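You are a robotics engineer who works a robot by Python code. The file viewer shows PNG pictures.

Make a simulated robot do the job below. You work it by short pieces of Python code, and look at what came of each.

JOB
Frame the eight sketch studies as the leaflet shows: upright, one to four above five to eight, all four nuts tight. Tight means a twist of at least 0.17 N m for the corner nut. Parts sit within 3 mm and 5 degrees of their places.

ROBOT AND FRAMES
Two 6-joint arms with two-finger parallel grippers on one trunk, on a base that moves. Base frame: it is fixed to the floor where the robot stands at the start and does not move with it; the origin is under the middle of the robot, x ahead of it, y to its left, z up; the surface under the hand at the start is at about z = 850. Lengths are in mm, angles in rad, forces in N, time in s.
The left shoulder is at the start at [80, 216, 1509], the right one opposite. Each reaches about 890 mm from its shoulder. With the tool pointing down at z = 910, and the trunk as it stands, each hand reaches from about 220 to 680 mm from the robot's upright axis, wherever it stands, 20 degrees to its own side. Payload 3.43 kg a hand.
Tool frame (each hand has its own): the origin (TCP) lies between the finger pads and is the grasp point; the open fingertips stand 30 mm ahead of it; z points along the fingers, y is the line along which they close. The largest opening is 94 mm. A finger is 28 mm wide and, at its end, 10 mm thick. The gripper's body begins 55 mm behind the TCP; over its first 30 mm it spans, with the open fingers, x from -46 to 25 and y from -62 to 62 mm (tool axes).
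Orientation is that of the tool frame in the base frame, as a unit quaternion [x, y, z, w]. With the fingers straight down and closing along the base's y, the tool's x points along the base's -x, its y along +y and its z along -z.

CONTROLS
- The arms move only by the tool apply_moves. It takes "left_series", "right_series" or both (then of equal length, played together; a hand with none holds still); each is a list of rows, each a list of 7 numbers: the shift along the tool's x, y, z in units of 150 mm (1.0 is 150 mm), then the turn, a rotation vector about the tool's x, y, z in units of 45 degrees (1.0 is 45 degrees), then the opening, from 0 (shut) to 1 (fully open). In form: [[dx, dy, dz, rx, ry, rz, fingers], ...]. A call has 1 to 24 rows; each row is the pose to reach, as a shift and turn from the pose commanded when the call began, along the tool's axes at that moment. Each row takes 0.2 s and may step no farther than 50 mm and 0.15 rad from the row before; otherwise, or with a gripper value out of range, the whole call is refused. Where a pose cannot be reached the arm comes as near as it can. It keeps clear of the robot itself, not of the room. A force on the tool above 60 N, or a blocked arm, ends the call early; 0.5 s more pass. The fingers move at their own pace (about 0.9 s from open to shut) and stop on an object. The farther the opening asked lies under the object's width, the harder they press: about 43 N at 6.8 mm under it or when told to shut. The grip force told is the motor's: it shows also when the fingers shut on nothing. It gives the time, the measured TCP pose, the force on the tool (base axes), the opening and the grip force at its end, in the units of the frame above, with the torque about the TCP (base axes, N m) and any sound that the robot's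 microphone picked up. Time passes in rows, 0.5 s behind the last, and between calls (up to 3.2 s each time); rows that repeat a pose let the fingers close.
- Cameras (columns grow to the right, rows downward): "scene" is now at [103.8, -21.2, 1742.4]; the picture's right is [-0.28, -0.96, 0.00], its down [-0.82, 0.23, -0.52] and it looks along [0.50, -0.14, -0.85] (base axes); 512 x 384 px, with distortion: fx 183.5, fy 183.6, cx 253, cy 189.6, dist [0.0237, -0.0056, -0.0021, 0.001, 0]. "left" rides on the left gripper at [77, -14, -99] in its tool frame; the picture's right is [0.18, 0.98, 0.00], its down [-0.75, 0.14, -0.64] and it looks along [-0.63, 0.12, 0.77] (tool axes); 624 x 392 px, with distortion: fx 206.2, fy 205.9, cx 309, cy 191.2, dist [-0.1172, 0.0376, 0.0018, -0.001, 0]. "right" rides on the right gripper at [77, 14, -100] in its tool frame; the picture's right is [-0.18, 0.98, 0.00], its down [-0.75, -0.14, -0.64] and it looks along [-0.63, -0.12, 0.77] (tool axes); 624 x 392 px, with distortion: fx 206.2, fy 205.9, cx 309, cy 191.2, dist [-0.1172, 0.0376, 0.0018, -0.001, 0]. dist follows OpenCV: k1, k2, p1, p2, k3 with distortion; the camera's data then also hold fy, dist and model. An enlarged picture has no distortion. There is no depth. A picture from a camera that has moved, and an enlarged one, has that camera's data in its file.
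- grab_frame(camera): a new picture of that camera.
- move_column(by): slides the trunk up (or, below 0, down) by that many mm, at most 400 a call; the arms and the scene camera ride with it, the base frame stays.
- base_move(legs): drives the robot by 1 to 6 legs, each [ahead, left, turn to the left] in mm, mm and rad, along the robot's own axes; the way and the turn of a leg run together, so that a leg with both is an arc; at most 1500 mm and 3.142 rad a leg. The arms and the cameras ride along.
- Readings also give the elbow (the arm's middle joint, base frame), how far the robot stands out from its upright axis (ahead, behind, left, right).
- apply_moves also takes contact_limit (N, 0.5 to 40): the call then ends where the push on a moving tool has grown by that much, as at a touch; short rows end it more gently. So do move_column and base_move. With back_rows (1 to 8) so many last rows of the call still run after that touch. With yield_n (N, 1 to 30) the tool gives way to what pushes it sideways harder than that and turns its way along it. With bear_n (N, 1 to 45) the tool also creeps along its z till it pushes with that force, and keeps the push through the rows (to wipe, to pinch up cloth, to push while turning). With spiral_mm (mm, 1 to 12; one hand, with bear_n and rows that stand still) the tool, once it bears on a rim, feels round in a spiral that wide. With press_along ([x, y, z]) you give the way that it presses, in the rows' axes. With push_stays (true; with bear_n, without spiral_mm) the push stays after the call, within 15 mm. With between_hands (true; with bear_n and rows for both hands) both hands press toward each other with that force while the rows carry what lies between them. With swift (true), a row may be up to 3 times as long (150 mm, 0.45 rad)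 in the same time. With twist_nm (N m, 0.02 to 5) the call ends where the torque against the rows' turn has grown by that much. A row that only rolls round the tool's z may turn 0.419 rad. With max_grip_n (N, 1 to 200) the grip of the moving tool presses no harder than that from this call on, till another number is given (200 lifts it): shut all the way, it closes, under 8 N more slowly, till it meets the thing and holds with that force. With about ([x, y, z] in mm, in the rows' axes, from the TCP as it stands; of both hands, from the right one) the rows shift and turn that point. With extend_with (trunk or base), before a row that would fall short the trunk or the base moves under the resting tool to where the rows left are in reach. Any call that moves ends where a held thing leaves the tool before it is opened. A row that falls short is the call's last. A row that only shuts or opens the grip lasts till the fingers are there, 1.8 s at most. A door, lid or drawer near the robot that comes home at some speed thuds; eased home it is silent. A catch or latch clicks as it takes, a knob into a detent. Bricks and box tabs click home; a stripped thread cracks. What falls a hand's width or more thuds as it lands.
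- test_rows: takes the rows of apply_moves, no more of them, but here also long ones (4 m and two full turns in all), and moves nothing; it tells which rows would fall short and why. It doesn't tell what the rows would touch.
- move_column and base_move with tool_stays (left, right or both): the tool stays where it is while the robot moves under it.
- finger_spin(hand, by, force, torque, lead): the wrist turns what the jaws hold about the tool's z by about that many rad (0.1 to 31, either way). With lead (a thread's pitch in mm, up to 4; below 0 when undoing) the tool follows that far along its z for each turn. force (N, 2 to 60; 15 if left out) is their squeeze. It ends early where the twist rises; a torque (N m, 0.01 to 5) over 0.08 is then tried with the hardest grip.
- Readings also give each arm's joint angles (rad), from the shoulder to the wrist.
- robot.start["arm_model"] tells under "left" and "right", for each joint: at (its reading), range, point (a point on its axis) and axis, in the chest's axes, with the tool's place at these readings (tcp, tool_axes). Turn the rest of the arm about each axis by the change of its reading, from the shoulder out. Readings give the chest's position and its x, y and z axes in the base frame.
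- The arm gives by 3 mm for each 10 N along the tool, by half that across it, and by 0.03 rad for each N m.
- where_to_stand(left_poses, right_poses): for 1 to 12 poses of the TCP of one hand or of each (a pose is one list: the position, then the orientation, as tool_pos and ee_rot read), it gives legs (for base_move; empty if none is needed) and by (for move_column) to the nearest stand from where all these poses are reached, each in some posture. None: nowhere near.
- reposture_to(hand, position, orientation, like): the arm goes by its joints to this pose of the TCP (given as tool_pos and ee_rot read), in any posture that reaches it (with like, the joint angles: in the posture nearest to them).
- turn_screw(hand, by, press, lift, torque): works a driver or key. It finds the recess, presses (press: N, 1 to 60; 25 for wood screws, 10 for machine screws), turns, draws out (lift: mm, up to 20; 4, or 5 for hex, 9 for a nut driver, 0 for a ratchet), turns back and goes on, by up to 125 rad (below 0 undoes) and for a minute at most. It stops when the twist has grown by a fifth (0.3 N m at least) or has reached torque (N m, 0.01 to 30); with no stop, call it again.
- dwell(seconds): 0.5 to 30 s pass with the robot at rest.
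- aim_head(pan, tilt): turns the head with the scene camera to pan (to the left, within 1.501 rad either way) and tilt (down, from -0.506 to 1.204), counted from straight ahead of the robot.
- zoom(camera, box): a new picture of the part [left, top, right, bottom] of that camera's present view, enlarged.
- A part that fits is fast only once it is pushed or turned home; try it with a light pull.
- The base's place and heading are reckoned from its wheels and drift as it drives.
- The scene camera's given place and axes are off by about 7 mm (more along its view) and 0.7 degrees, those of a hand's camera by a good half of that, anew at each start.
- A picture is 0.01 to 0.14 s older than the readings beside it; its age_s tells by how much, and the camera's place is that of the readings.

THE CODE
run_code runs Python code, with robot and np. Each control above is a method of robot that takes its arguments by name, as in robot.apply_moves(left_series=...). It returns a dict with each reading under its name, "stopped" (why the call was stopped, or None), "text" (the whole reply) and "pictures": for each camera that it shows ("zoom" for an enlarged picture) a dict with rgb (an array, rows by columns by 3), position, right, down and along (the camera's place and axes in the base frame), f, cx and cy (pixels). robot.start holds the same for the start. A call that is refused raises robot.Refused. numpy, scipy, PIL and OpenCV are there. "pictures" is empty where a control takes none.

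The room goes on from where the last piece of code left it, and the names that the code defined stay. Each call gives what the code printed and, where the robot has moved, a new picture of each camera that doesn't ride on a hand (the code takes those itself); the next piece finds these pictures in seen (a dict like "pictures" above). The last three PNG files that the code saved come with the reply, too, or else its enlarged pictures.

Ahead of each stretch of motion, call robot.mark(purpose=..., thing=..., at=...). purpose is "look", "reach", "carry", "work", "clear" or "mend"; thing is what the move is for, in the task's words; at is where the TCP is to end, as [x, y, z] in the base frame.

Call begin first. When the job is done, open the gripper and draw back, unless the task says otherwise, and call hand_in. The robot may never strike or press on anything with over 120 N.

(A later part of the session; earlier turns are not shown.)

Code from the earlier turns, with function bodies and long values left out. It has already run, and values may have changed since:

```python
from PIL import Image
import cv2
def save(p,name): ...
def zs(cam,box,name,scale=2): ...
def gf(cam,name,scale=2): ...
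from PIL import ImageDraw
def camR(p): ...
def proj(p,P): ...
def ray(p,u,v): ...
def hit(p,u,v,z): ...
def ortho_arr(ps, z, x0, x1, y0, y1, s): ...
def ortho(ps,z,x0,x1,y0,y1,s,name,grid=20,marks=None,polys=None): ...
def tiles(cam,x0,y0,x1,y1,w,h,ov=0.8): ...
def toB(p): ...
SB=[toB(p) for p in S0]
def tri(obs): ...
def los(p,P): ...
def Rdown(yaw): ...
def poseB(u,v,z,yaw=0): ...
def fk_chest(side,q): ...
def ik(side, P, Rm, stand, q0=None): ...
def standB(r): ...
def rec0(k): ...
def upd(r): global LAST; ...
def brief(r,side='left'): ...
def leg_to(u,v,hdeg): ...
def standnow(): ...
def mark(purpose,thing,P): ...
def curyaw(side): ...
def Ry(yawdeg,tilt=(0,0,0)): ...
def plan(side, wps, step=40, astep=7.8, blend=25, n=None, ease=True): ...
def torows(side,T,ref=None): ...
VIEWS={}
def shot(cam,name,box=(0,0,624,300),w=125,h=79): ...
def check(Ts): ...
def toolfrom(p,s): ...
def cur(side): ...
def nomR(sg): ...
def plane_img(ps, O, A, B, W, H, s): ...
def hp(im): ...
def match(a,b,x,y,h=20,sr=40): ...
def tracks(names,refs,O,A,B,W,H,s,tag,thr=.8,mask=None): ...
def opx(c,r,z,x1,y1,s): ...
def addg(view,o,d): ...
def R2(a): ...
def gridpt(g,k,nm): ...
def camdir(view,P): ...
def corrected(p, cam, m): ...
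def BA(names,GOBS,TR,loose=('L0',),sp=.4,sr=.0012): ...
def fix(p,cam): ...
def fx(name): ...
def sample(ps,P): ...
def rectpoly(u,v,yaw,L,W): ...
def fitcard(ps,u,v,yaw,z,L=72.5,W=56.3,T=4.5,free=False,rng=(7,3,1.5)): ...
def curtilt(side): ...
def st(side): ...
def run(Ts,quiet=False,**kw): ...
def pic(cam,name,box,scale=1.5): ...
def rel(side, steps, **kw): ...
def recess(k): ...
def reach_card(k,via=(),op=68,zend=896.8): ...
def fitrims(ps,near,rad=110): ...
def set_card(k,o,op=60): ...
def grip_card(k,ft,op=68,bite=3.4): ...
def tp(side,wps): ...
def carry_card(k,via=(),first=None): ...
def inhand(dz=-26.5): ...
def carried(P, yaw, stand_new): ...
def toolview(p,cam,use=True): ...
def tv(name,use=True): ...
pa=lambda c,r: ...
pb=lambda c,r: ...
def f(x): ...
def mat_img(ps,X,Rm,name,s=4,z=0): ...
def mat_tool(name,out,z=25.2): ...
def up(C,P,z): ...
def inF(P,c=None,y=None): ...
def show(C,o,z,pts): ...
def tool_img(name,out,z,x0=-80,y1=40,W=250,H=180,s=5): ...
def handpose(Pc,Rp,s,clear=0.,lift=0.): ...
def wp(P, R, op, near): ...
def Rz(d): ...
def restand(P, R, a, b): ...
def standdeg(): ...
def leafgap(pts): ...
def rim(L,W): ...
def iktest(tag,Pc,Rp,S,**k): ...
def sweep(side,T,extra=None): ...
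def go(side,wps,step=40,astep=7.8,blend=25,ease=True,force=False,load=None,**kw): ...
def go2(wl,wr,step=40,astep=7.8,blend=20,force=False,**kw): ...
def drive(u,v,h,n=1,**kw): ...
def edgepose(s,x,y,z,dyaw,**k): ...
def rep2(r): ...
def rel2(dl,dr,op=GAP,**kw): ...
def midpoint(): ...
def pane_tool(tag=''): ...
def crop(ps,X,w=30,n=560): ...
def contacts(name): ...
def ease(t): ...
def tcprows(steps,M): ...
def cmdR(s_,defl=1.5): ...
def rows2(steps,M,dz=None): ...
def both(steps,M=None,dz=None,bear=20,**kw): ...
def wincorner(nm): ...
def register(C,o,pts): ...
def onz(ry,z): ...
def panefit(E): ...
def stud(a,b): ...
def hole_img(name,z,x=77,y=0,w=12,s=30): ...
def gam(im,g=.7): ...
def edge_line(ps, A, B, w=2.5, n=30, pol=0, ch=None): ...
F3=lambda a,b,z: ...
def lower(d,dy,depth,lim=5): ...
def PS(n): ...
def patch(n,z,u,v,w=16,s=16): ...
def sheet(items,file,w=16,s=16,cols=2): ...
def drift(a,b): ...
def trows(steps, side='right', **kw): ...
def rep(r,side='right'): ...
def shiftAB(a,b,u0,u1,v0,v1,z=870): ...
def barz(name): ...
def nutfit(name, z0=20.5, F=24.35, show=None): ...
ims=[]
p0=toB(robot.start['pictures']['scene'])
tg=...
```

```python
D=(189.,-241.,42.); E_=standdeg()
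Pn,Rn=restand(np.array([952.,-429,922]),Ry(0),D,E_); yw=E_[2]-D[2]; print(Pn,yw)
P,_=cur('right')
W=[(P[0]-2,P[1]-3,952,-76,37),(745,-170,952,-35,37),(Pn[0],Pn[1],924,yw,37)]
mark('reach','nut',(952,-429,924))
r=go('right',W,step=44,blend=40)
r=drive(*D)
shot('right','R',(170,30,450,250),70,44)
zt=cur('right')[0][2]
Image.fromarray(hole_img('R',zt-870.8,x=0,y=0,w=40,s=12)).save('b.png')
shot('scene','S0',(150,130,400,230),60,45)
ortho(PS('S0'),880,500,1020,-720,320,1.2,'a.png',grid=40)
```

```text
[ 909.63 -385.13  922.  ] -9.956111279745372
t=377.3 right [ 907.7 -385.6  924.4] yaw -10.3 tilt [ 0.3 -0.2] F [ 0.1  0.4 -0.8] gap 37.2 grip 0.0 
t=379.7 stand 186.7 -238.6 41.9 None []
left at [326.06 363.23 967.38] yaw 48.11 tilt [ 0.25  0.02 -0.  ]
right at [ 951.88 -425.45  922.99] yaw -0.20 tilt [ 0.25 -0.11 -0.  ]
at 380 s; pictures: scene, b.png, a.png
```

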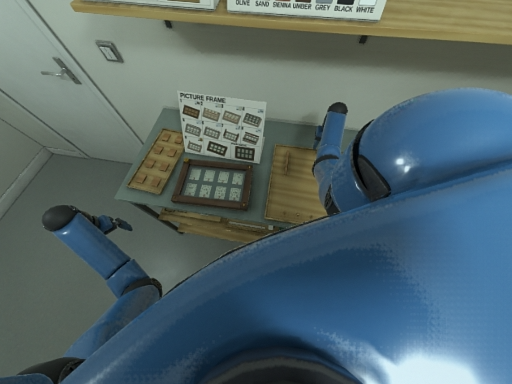

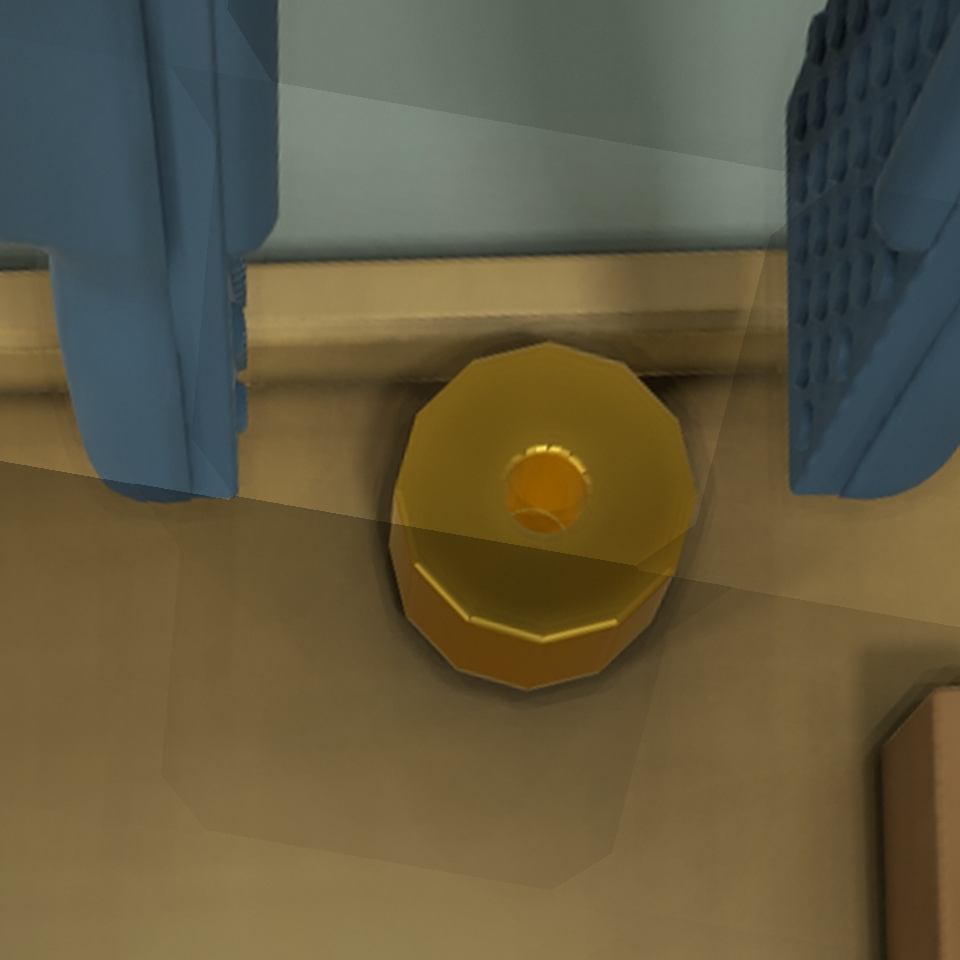

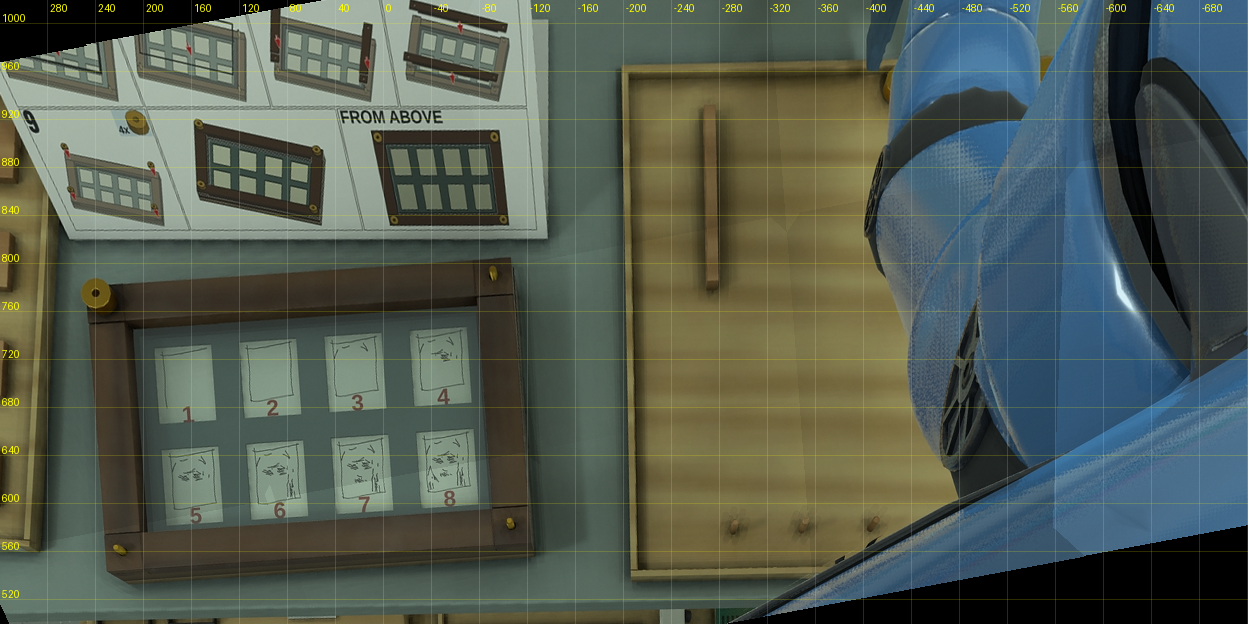

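```python
AX=np.array([-1.2,-0.35])
mark('reach','nut',(950,-430.5,890))
r=trows([(1.0,-2.6,5,-.8,35),(2.1,-5.15,14,-1.7,34),(2.1,-5.15,23,-1.7,34),(2.1,-5.15,29,-1.7,34),(2.1,-5.15,32,-1.7,34),(2.1,-5.15,33,-1.7,34)],contact_limit=4)
def nutfit(name,z0,guess=(0,0),F=24.35,file='b.png'):
    # fit the 12-sided top face: centre, size and angle, from edge strength
    ps=tv(name); s=16; w=26
    im=plane_img(ps,np.array([guess[0]-w,guess[1]+w,z0]),np.array([0,-1.,0]),np.array([1.,0,0]),2*w*s,2*w*s,s)
    L=np.log(im.astype(float)+12); L=cv2.GaussianBlur(L,(0,0),1.5); gx=cv2.Sobel(L,cv2.CV_64F,1,0); gy=cv2.Sobel(L,cv2.CV_64F,0,1)
    from scipy.ndimage import map_coordinates as mc
    from scipy.optimize import minimize
    def pts(p):
        cx,cy,f,a=p; out=[]
        for k in range(12):
            t=np.radians(a+30*k); n=np.array([np.cos(t),np.sin(t)]); e=np.array([-n[1],n[0]])
            for q in np.linspace(-.2,.2,7): out.append(np.r_[np.array([cx,cy])+(n+e*q)*f/2,n])
        return np.array(out)
    def sc(p):
        Q=pts(p); c=(guess[1]+w-Q[:,1])*s-.5; r_=(Q[:,0]-guess[0]+w)*s-.5
        g=np.stack([mc(gy[...,i],[r_,c],order=1)*Q[:,2]-mc(gx[...,i],[r_,c],order=1)*Q[:,3] for i in range(3)],1)
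        return -np.minimum(np.linalg.norm(g,axis=1),.6).mean()
    C=[(sc(p),p) for p in [(guess[0]+dx,guess[1]+dy,f,a) for dx in np.arange(-3,3.1,.5) for dy in np.arange(-3,3.1,.5) for f in (24.1,24.6) for a in range(0,30,6)]]
    C.sort(key=lambda t:t[0]); B=min((minimize(sc,p,method='Nelder-Mead',options=dict(xatol=.01,initial_simplex=np.array(p)+np.vstack([np.zeros(4),np.diag([.2,.2,.2,2])]))) for _,p in C[:6]),key=lambda o:o.fun)
    cx,cy,f,a=B.x; k=F/f; C0=ps[0]['position']; X=C0+(np.array([cx,cy,z0])-C0)*k
    I=Image.fromarray(im); d=ImageDraw.Draw(I)
    for q in pts(B.x): c=(guess[1]+w-q[1])*s-.5; r_=(q[0]-guess[0]+w)*s-.5; d.ellipse([c-1.5,r_-1.5,c+1.5,r_+1.5],fill=(255,0,255))
    I.save(file); a=(a+15)%30-15
    print('nut top',X.round(2),'off axis',(X[:2]-AX).round(2),'roll to flats %.1f'%a,'score %.2f'%B.fun); return X,a
shot('right','R',(170,30,450,250),70,44)
X,a=nutfit('R',19.5,(-1.2,-.3))
```

```text
t=382.5 right [ 947.9 -430.2  892.2] yaw 1.5 j7 -11 F [ 0.4 -0.9  0.2] T [ 0.02 -0.04  0.  ] gap 34.0 grip 0.1 
nut top [-2.23 -0.54 20.66] off axis [-1.03 -0.19] roll to flats -11.7 score -0.60
at 383 s; pictures: scene, b.png
```

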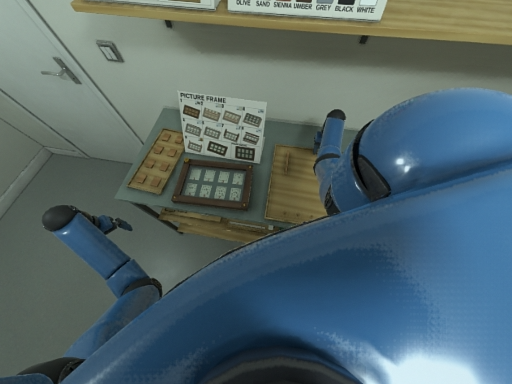

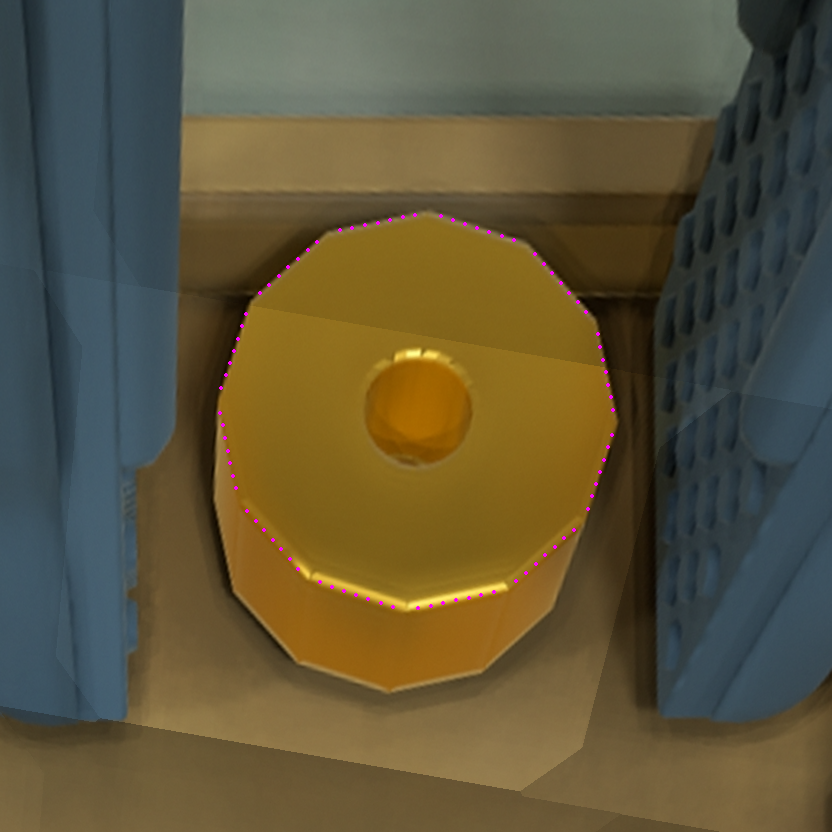

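```python
r=trows([(-.7,-.2,.3,0,29)]+[(-.7,-.2,.3,0,0)]*3)
shot('right','R',(170,30,450,250),70,44)
X,a=nutfit('R',19.5,(-1.2,-.3))
# studs as the scene camera sees them now, against the first stand
sheet([('S1',888.5,788,-94),('S0',888.5,788,-94),('S1',888.5,584,-106),('S0',888.5,584,-106)],'a.png',w=24,s=10)
```

```text
t=384.3 right [ 948.9 -430.5  892.3] yaw 1.5 j7 -10 F [ 0.5 -0.1  0.4] T [ 0.04  0.01 -0.01] gap 23.8 grip 42.8 
nut top [-1.67 -0.28 21.01] off axis [-0.47  0.07] roll to flats -11.9 score -0.51
at 384 s; pictures: scene, b.png, a.png
```

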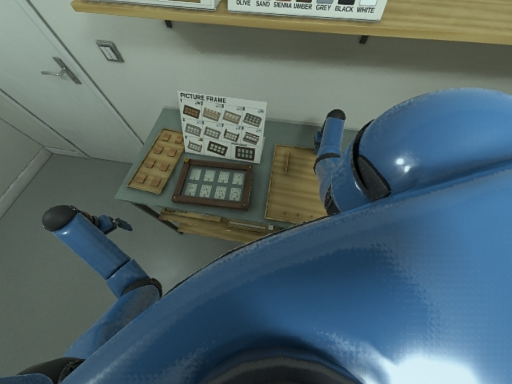

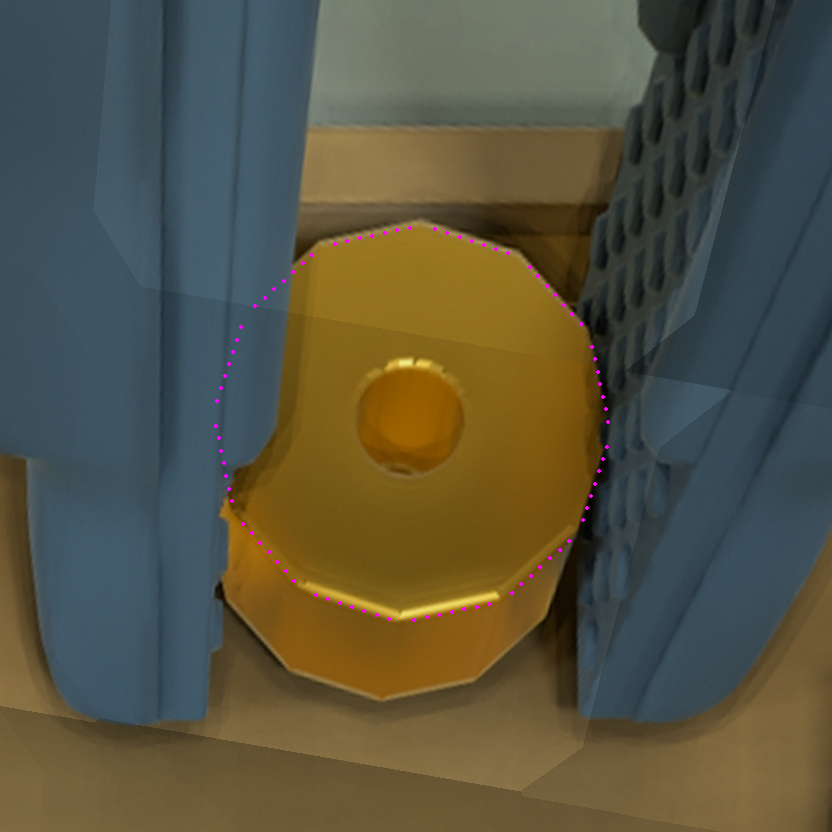

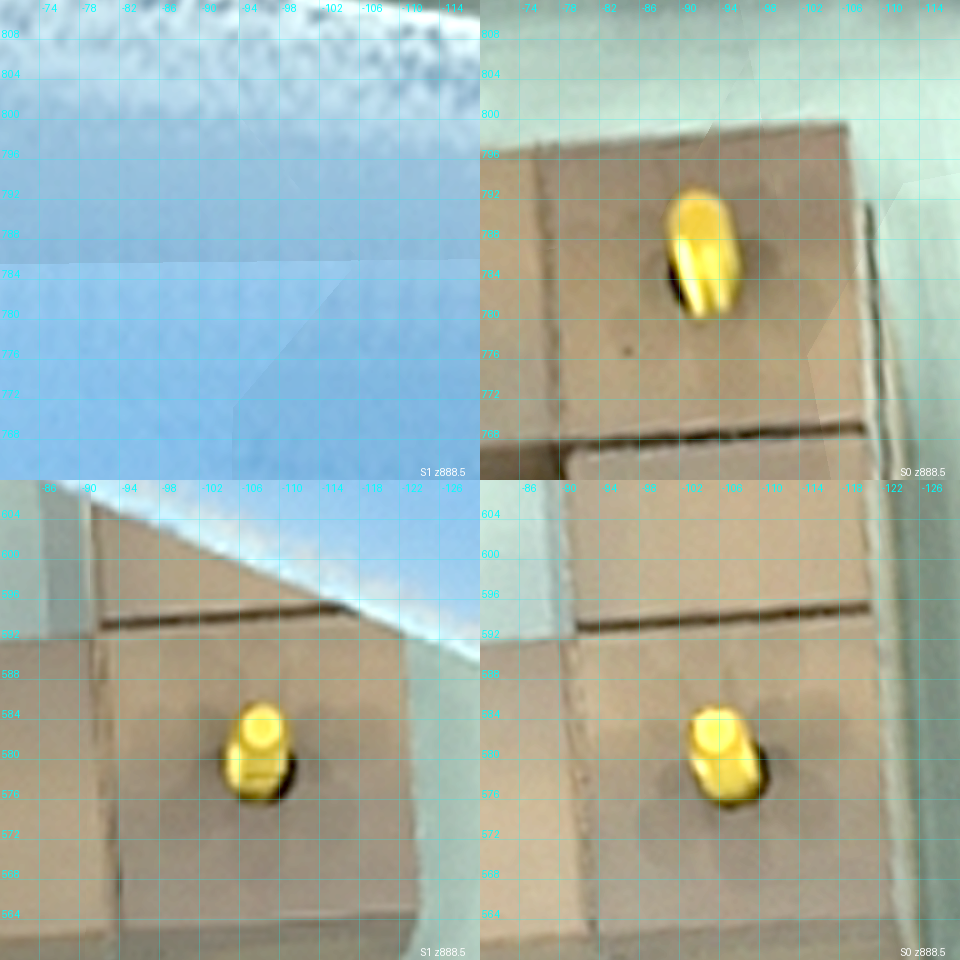

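```python
P,_=cur('right')
W=[(P[0]-2,P[1],935,1.5,0),(790,-290,955,70,0),(774.8,-84,958,148,0)]
T=plan('right',W,40,8.3,40); print(len(T),check({'right':T}),sweep('right',T))
mark('carry','nut',(774.8,-84,958))
r=go('right',W,step=40,astep=8.3,blend=40); rep(r)
shot('right','R',(170,30,450,250),70,44)
zt=cur('right')[0][2]
Image.fromarray(hole_img('R',zt-899,x=0,y=0,w=30,s=16)).save('a.png')
Image.fromarray(hole_img('R',zt-888.5,x=0,y=0,w=30,s=16)).save('c.png')
X,a=nutfit('R',19.5,(-1.2,-.3))
```

```text
20 every row is in reach 47.32055243835801
t=388.8 right [773.7 -83.1 955.7] yaw 147.8 tilt [-0.1  0. ] F [-0.3 -0.8 -0.2] gap 23.8 grip 43.3 
t=388.8 right [773.7 -83.1 955.7] yaw 147.8 j7 -114 F [-0.3 -0.8 -0.2] T [-0.01 -0.    0.  ] gap 23.8 grip 43.3 
nut top [-0.82  0.06 19.78] off axis [0.38 0.41] roll to flats -12.0 score -0.48
at 389 s; pictures: scene, a.png, c.png, b.png
```

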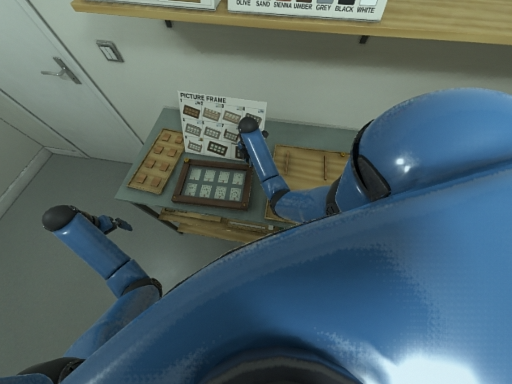

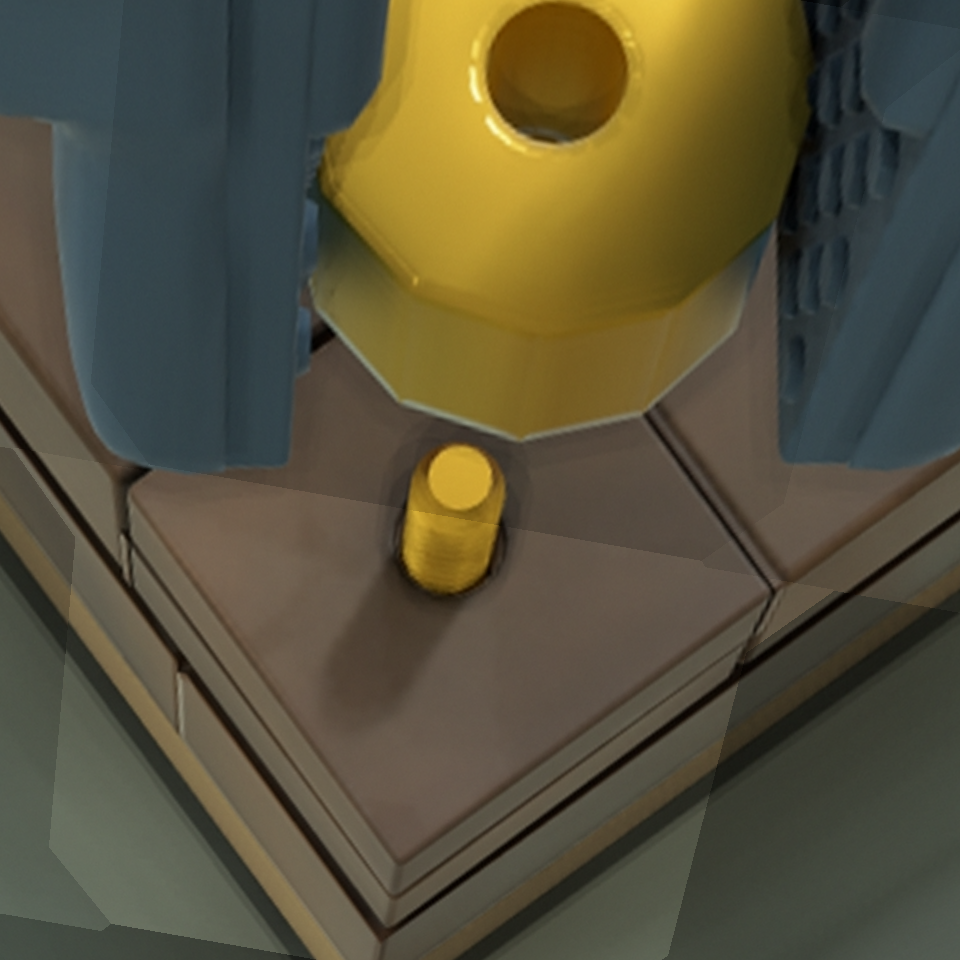

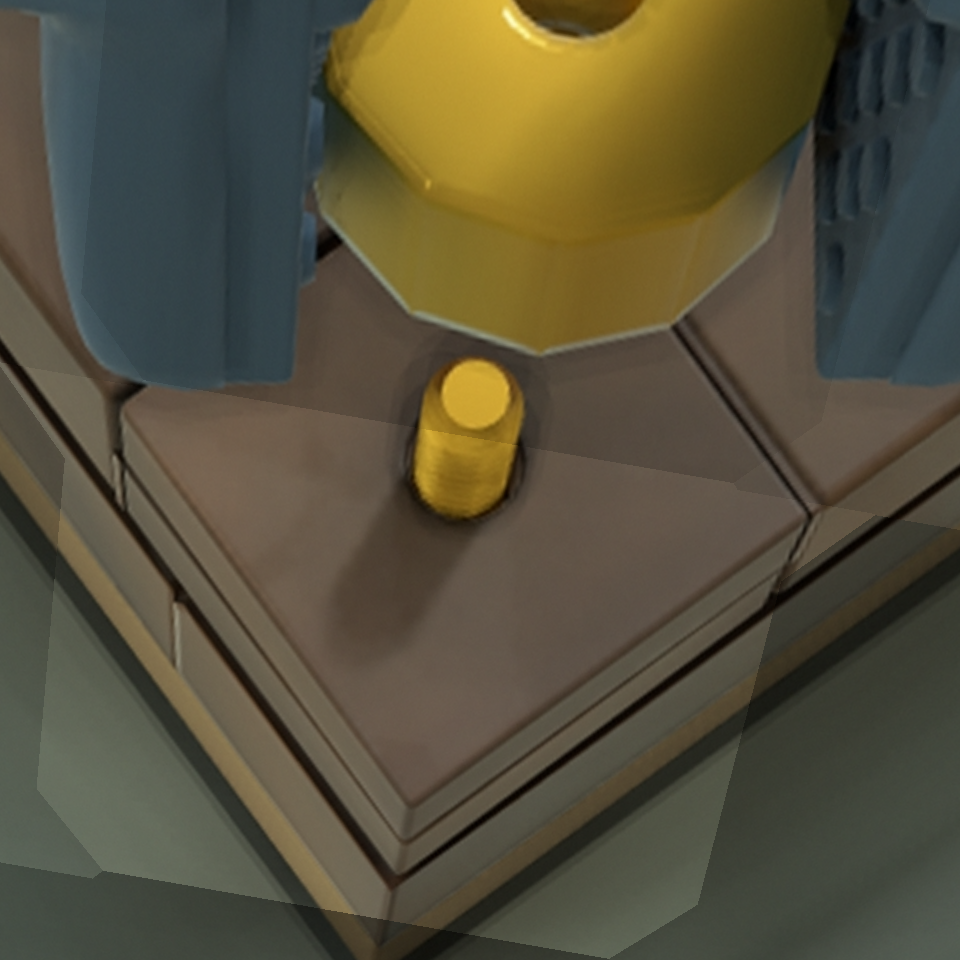

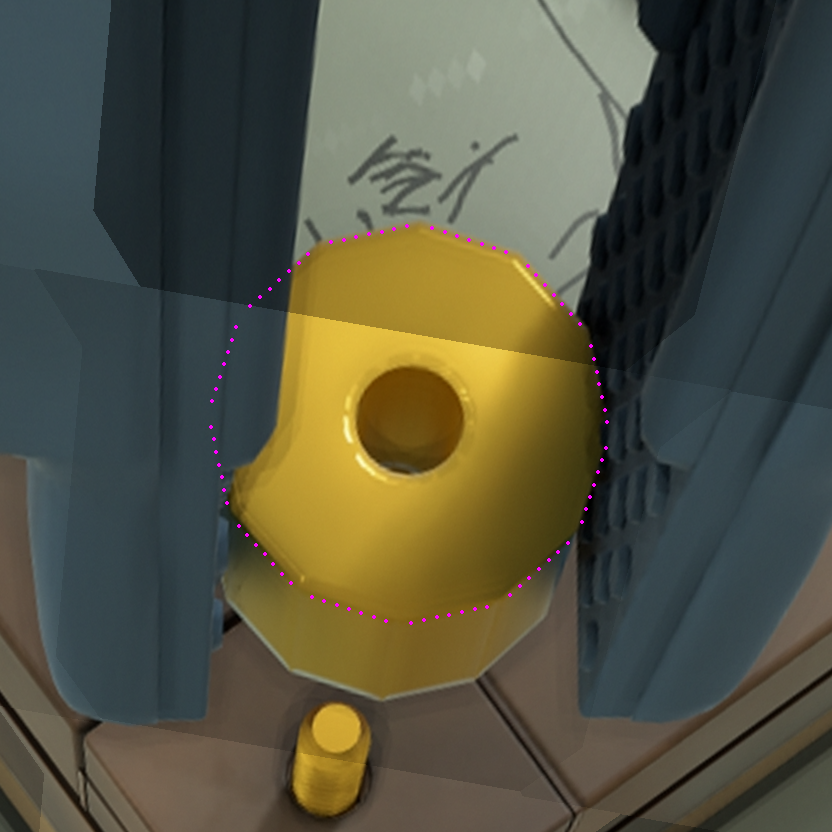

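```python
mark('carry','nut',(774.6,-84.4,926))
r=trows([(.5,1.3,z,0,0) for z in (4,11,18,22,24.5,27,29,30.5,32)],contact_limit=4)
shot('right','R',(170,30,450,250),70,44)
zt=cur('right')[0][2]
Image.fromarray(hole_img('R',zt-888.5,x=5,y=0,w=32,s=16)).save('c.png')
```

```text
t=391.3 right [774.  -87.1 927. ] yaw 147.8 j7 -114 F [ 0.1  0.7 -2.1] T [-0.01  0.04  0.03] gap 23.8 grip 42.4 ["stopped in row 9 (right hand): the force on the tool changed by as much as was asked; the commanded pose now lies on the row's line, as far along as the tool got"]
at 391 s; pictures: scene, c.png
```

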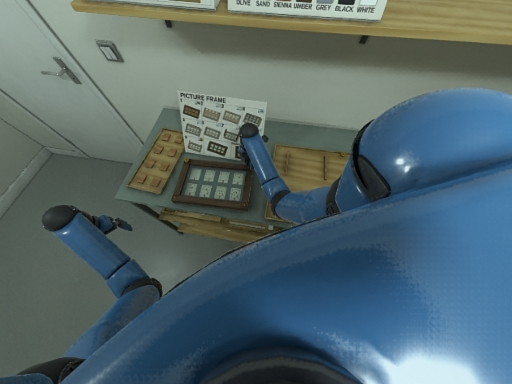

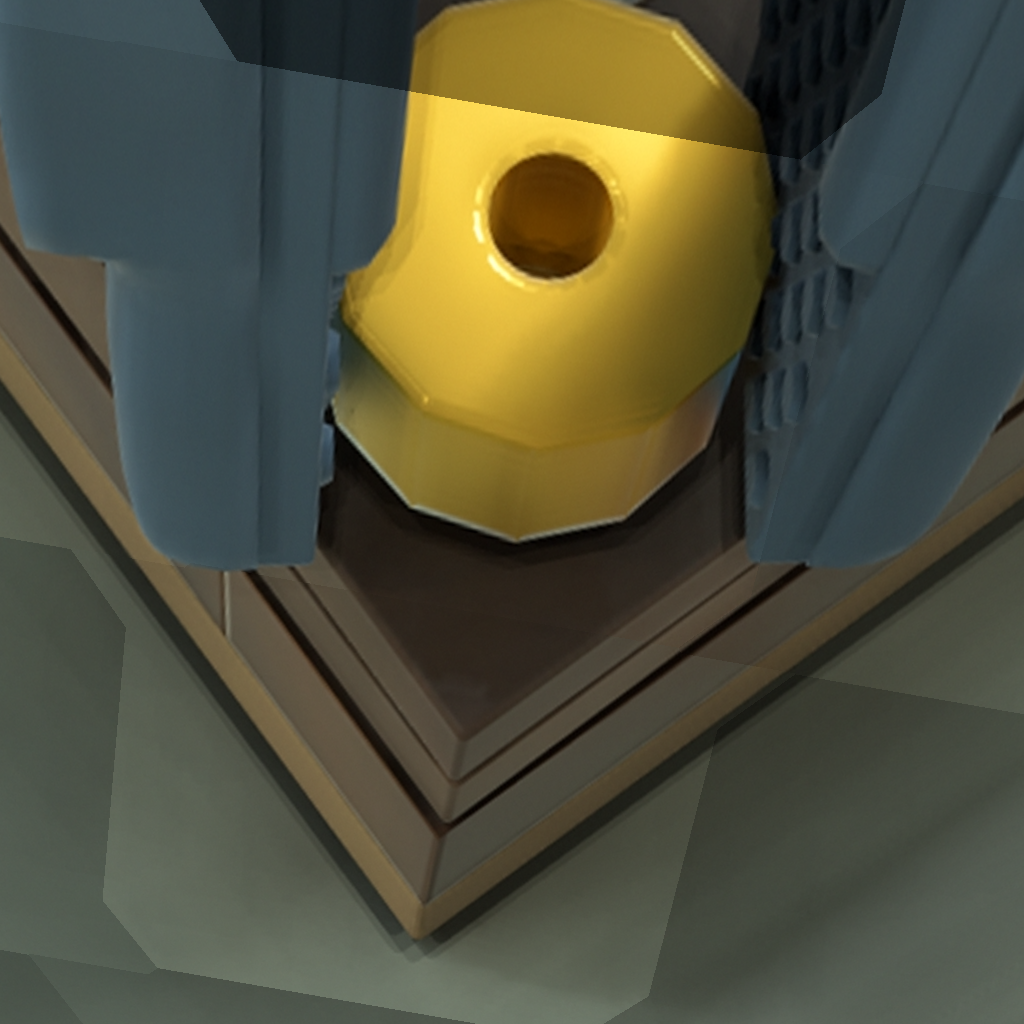

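```python
def ramp(A):
    s=np.sign(A); A=abs(A); n=int(np.ceil((A-22)/23.5))
    return [s*a for a in np.r_[np.linspace(11,A-11,n+1),A]]
def first_turn(A):
    return trows([(0,0,0,0,0)]+[(0,0,0,a,0) for a in ramp(A)],bear_n=4,twist_nm=0.1)
def back(A,sh=(0,0,0),op=34):
    return trows([(0,0,0,0,op),(*sh,0,op),(*sh,0,op)]+[(*sh,-a,op) for a in ramp(A)])
def stroke(A,op=21.5):
    return trows([(0,0,0,0,op)]*3+[(0,0,a/360,a,op) for a in ramp(A)],twist_nm=0.08)
mark('work','nut',(774.6,-84.4,923))
r=first_turn(274)
assert not r['stopped']
r=back(312,(0,0,-1.0))
shot('right','R',(170,30,450,250),70,44)
X,a=nutfit('R',20,(-1.2,-.3))
zt=cur('right')[0][2]
Image.fromarray(hole_img('R',38.5,x=5,y=0,w=32,s=16)).save('c.png')
```

```text
t=395.0 right [774.1 -84.7 925.7] yaw -125.8 j7 160 F [-4.   0.7  4.6] T [-0.02  0.04  0.01] gap 23.8 grip 42.9 
t=400.7 right [776.1 -85.3 924.4] yaw 186.1 j7 -152 F [ 0.1 -0.1  0.1] T [-0.01 -0.   -0.01] gap 33.6 grip 0.0 
nut top [-2.42 -0.   17.79] off axis [-1.22  0.35] roll to flats 1.4 score -0.55
at 401 s; pictures: scene, b.png, c.png
```

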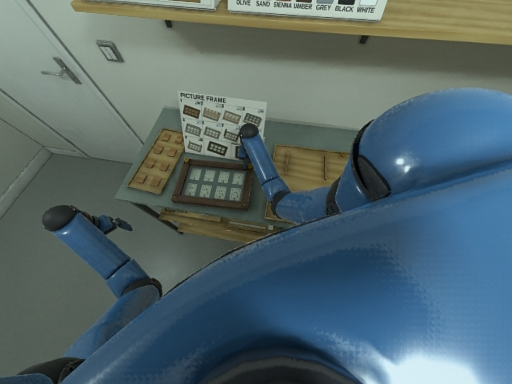

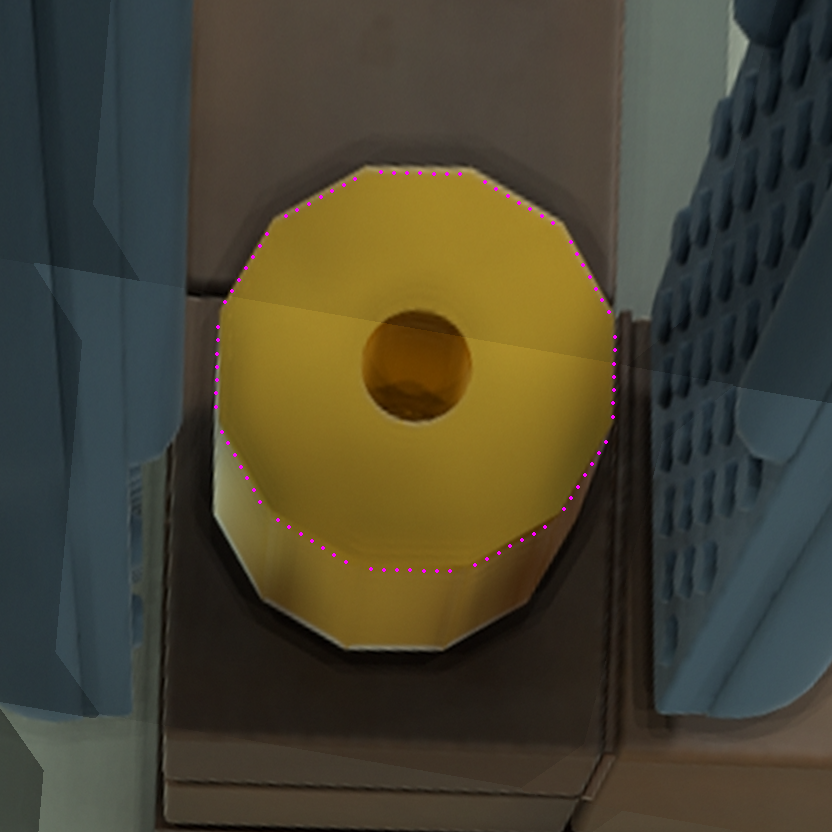

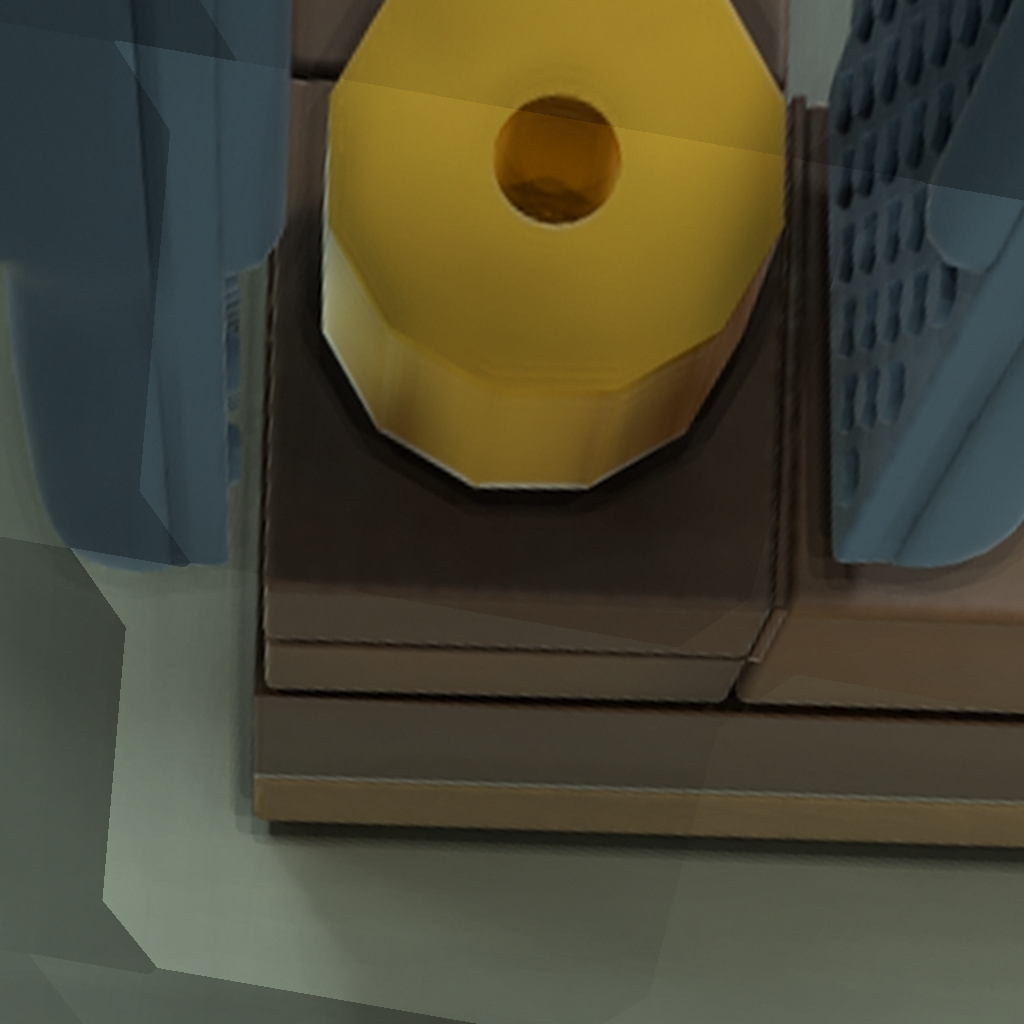

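```python
def stroke(A,sh=(0,0,0),op=21.5,roll=0):
    pre=[(*sh,roll,33)]*(1 if any(sh) else 0)+[(*sh,roll,op)]*3
    return trows(pre+[(sh[0],sh[1],sh[2]+a/360,roll+a,op) for a in ramp(A)],twist_nm=0.08)
r=stroke(300,(-1.3,.4,-2.8),roll=1.4)
assert not r['stopped']
r=back(300)
shot('right','R',(170,30,450,250),70,44)
X,a=nutfit('R',20,(-1.2,-.3))
Image.fromarray(hole_img('R',38.5,x=5,y=0,w=32,s=16)).save('c.png')
```

```text
t=405.3 right [774.  -84.8 925. ] yaw -115.4 j7 149 F [-0.9  2.5 -0.3] T [0.   0.03 0.01] gap 23.9 grip 12.6 
t=409.5 right [773.6 -85.  926.5] yaw 184.6 j7 -151 F [ 0.3 -0.2  0.4] T [ 0.03 -0.01  0.01] gap 33.5 grip 0.1 
nut top [-0.87  0.25 20.35] off axis [0.33 0.6 ] roll to flats -1.0 score -0.56
at 409 s; pictures: scene, b.png, c.png
```

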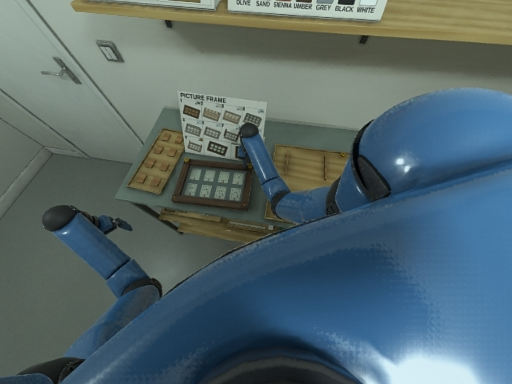

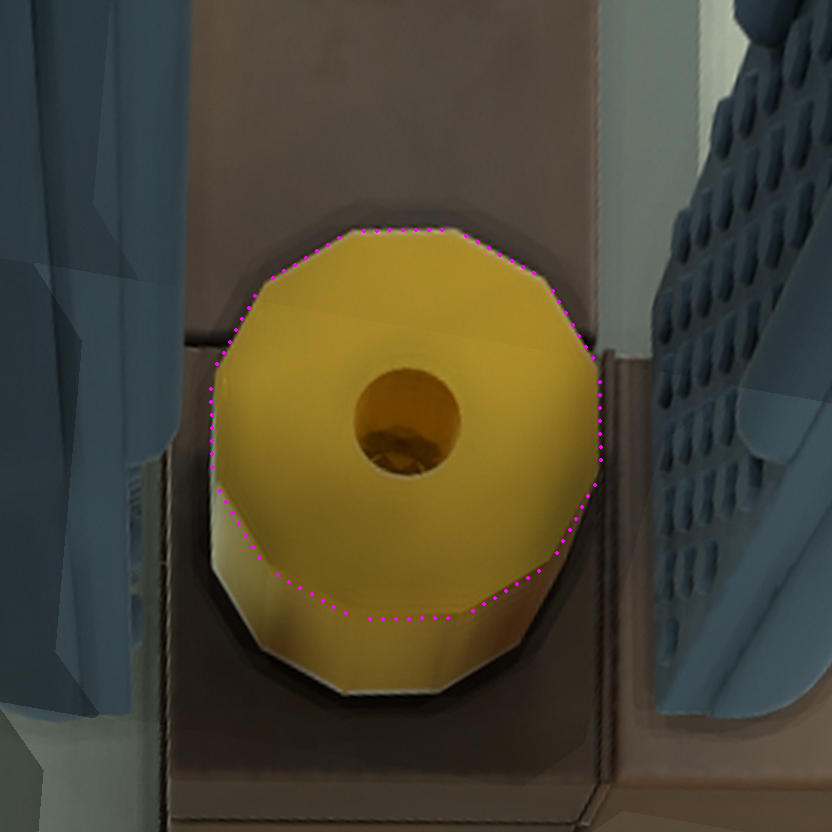

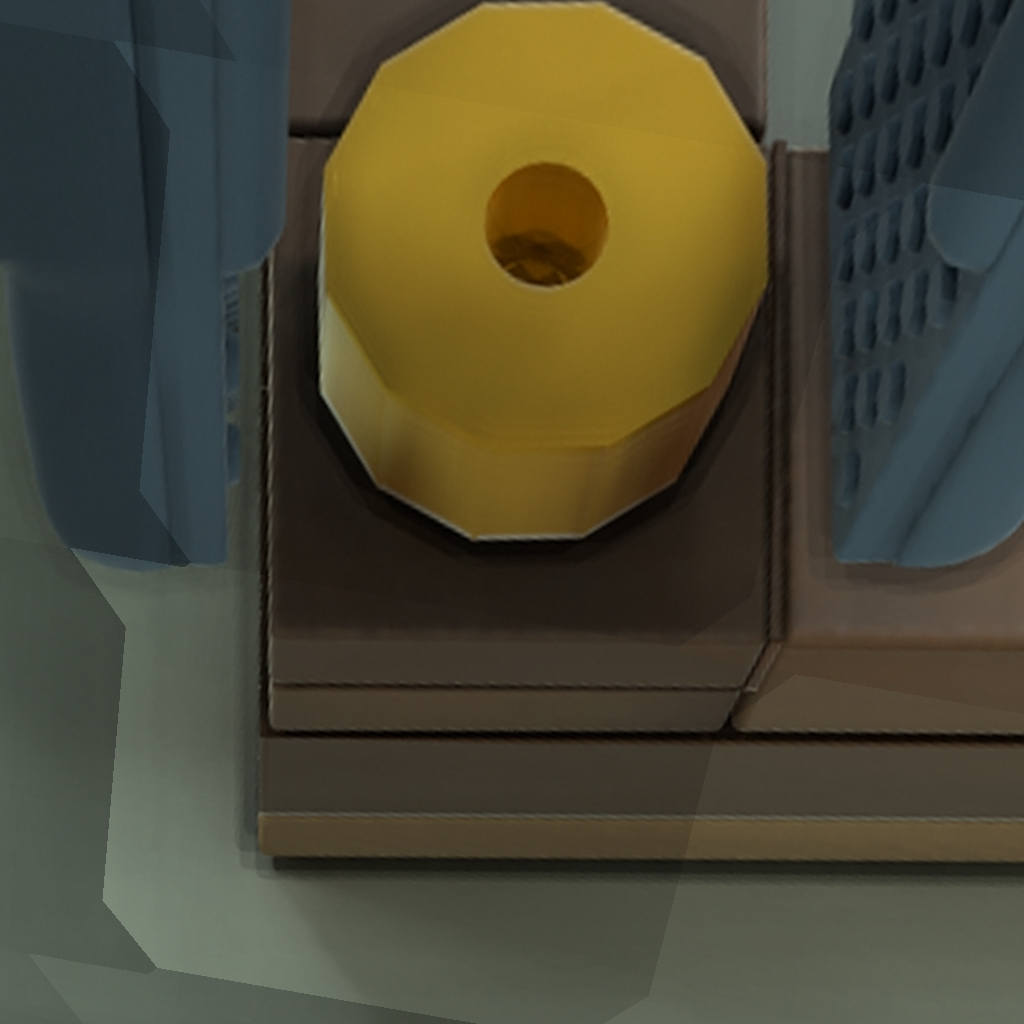

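```python
r=stroke(300,(0.1,.3,0),roll=-1)
assert not r['stopped']
r=back(180)
r=upd(robot.finger_spin(hand='right',by=12,force=15,torque=0.25,lead=1.0)); rep(r)
shot('right','R',(170,30,450,250),70,44)
X,a=nutfit('R',20,(-1.2,-.3))
Image.fromarray(hole_img('R',34.5,x=5,y=0,w=32,s=16)).save('c.png')
shot('scene','S1',(150,130,400,230),60,45)
print('frame near-left',shiftAB('S0','S1',530,640,130,240),'frame mid',shiftAB('S0','S1',560,640,20,130))
```

```text
t=413.6 right [774.4 -84.4 925.8] yaw -114.5 j7 149 F [-1.5  3.5 -0.3] T [ 0.04 -0.02  0.05] gap 24.0 grip 12.2 
t=416.6 right [774.6 -85.7 927.1] yaw 65.9 j7 -32 F [-0.1 -0.2  0.8] T [-0.01  0.01 -0.02] gap 33.4 grip 0.1 
t=466.3 right [774.  -84.5 924.7] yaw -18.1 j7 52 F [-0.4 -0.4 -0.2] T [ 0.02 -0.03 -0.03] gap 37.3 grip 0.0 ['fingers rolled: 10.751', 'strokes: 6', 'stopped: the twist at the wrist rose to the torque asked for']
nut top [-1.33 -0.12 22.4 ] off axis [-0.13  0.23] roll to flats -1.9 score -0.60
frame near-left (0.47, -0.14, 0.6) frame mid (0.03, -0.35, 0.75)
at 466 s; pictures: scene, b.png, c.png
```

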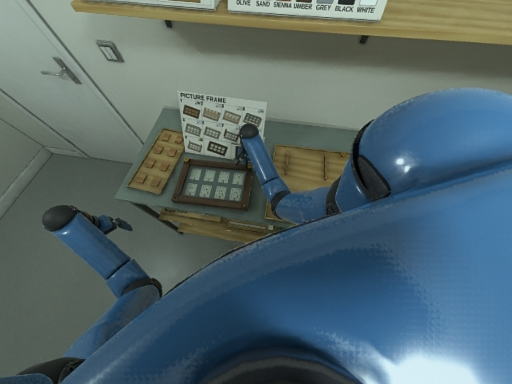

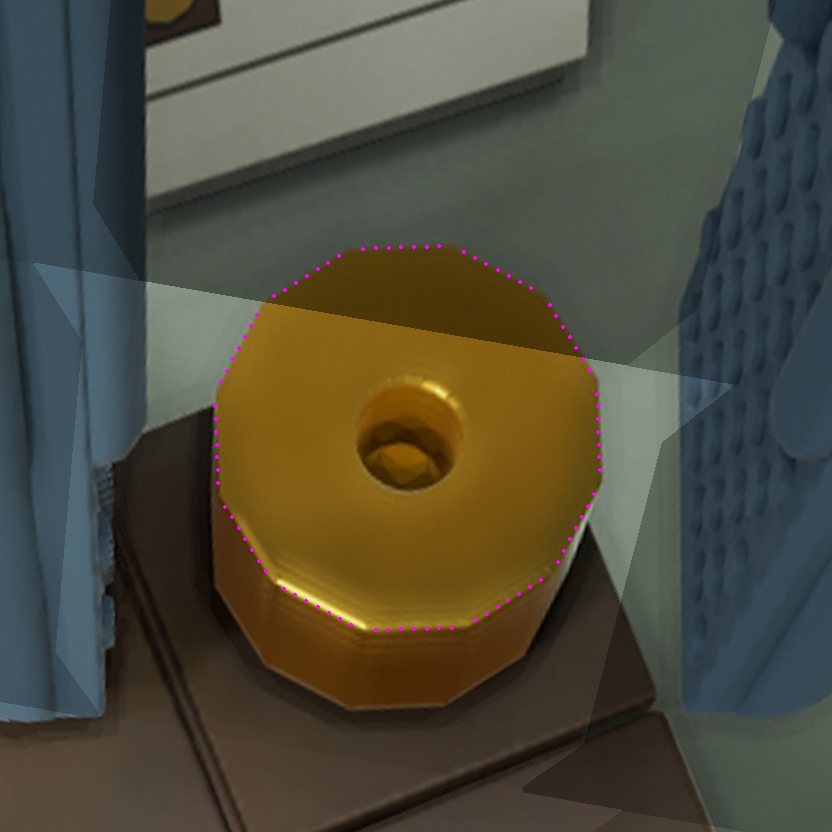

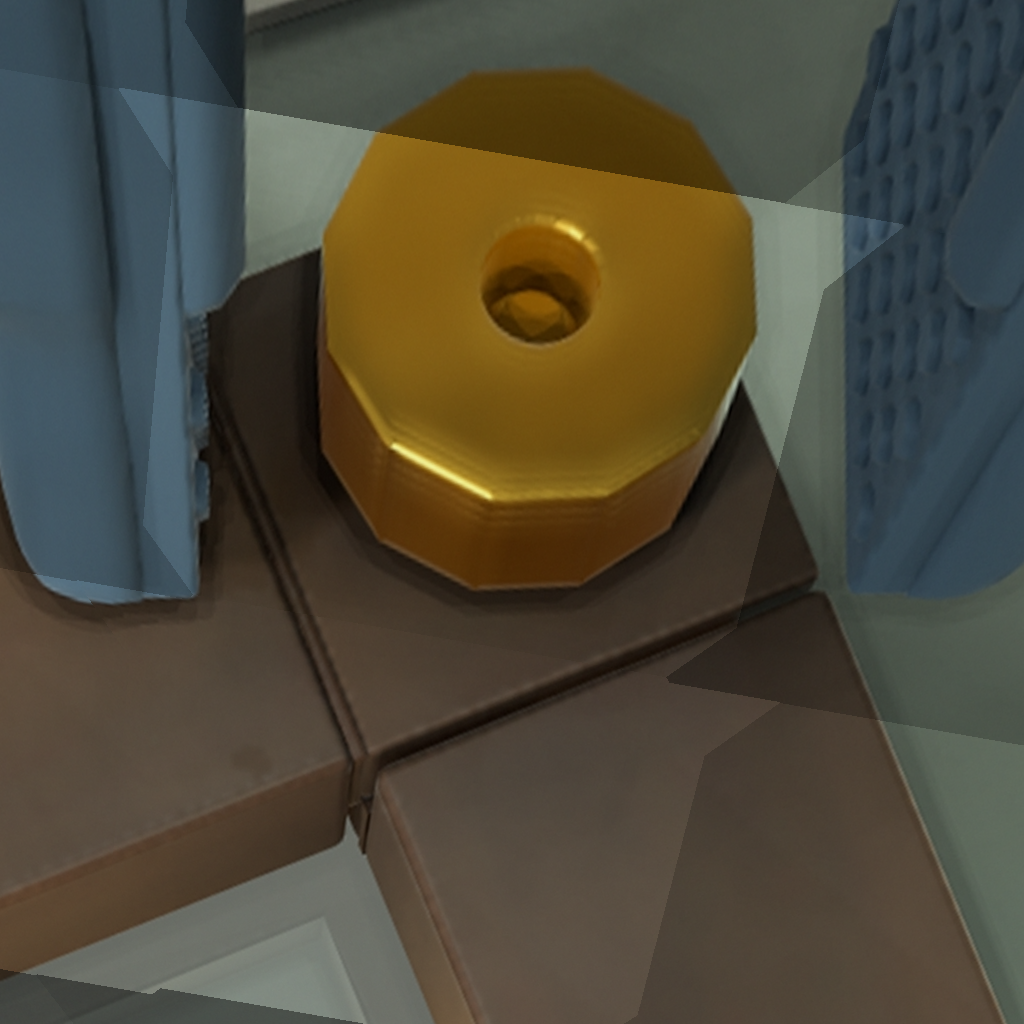

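```python
ims=[]
for ps_ in (VIEWS['S2']['ps'],SB if 'position' in SB[0] else None):
    ims.append(ortho_arr(ps_,870.8,560,1060,-1000,-560,1.4))
Image.fromarray(np.hstack(ims)).save('a.png'); print(SB[0]['position'])
gf('right','r.png')
```

```text
[ 105.68    7.49 1742.4 ]
at 466 s; pictures: a.png, r.png
```

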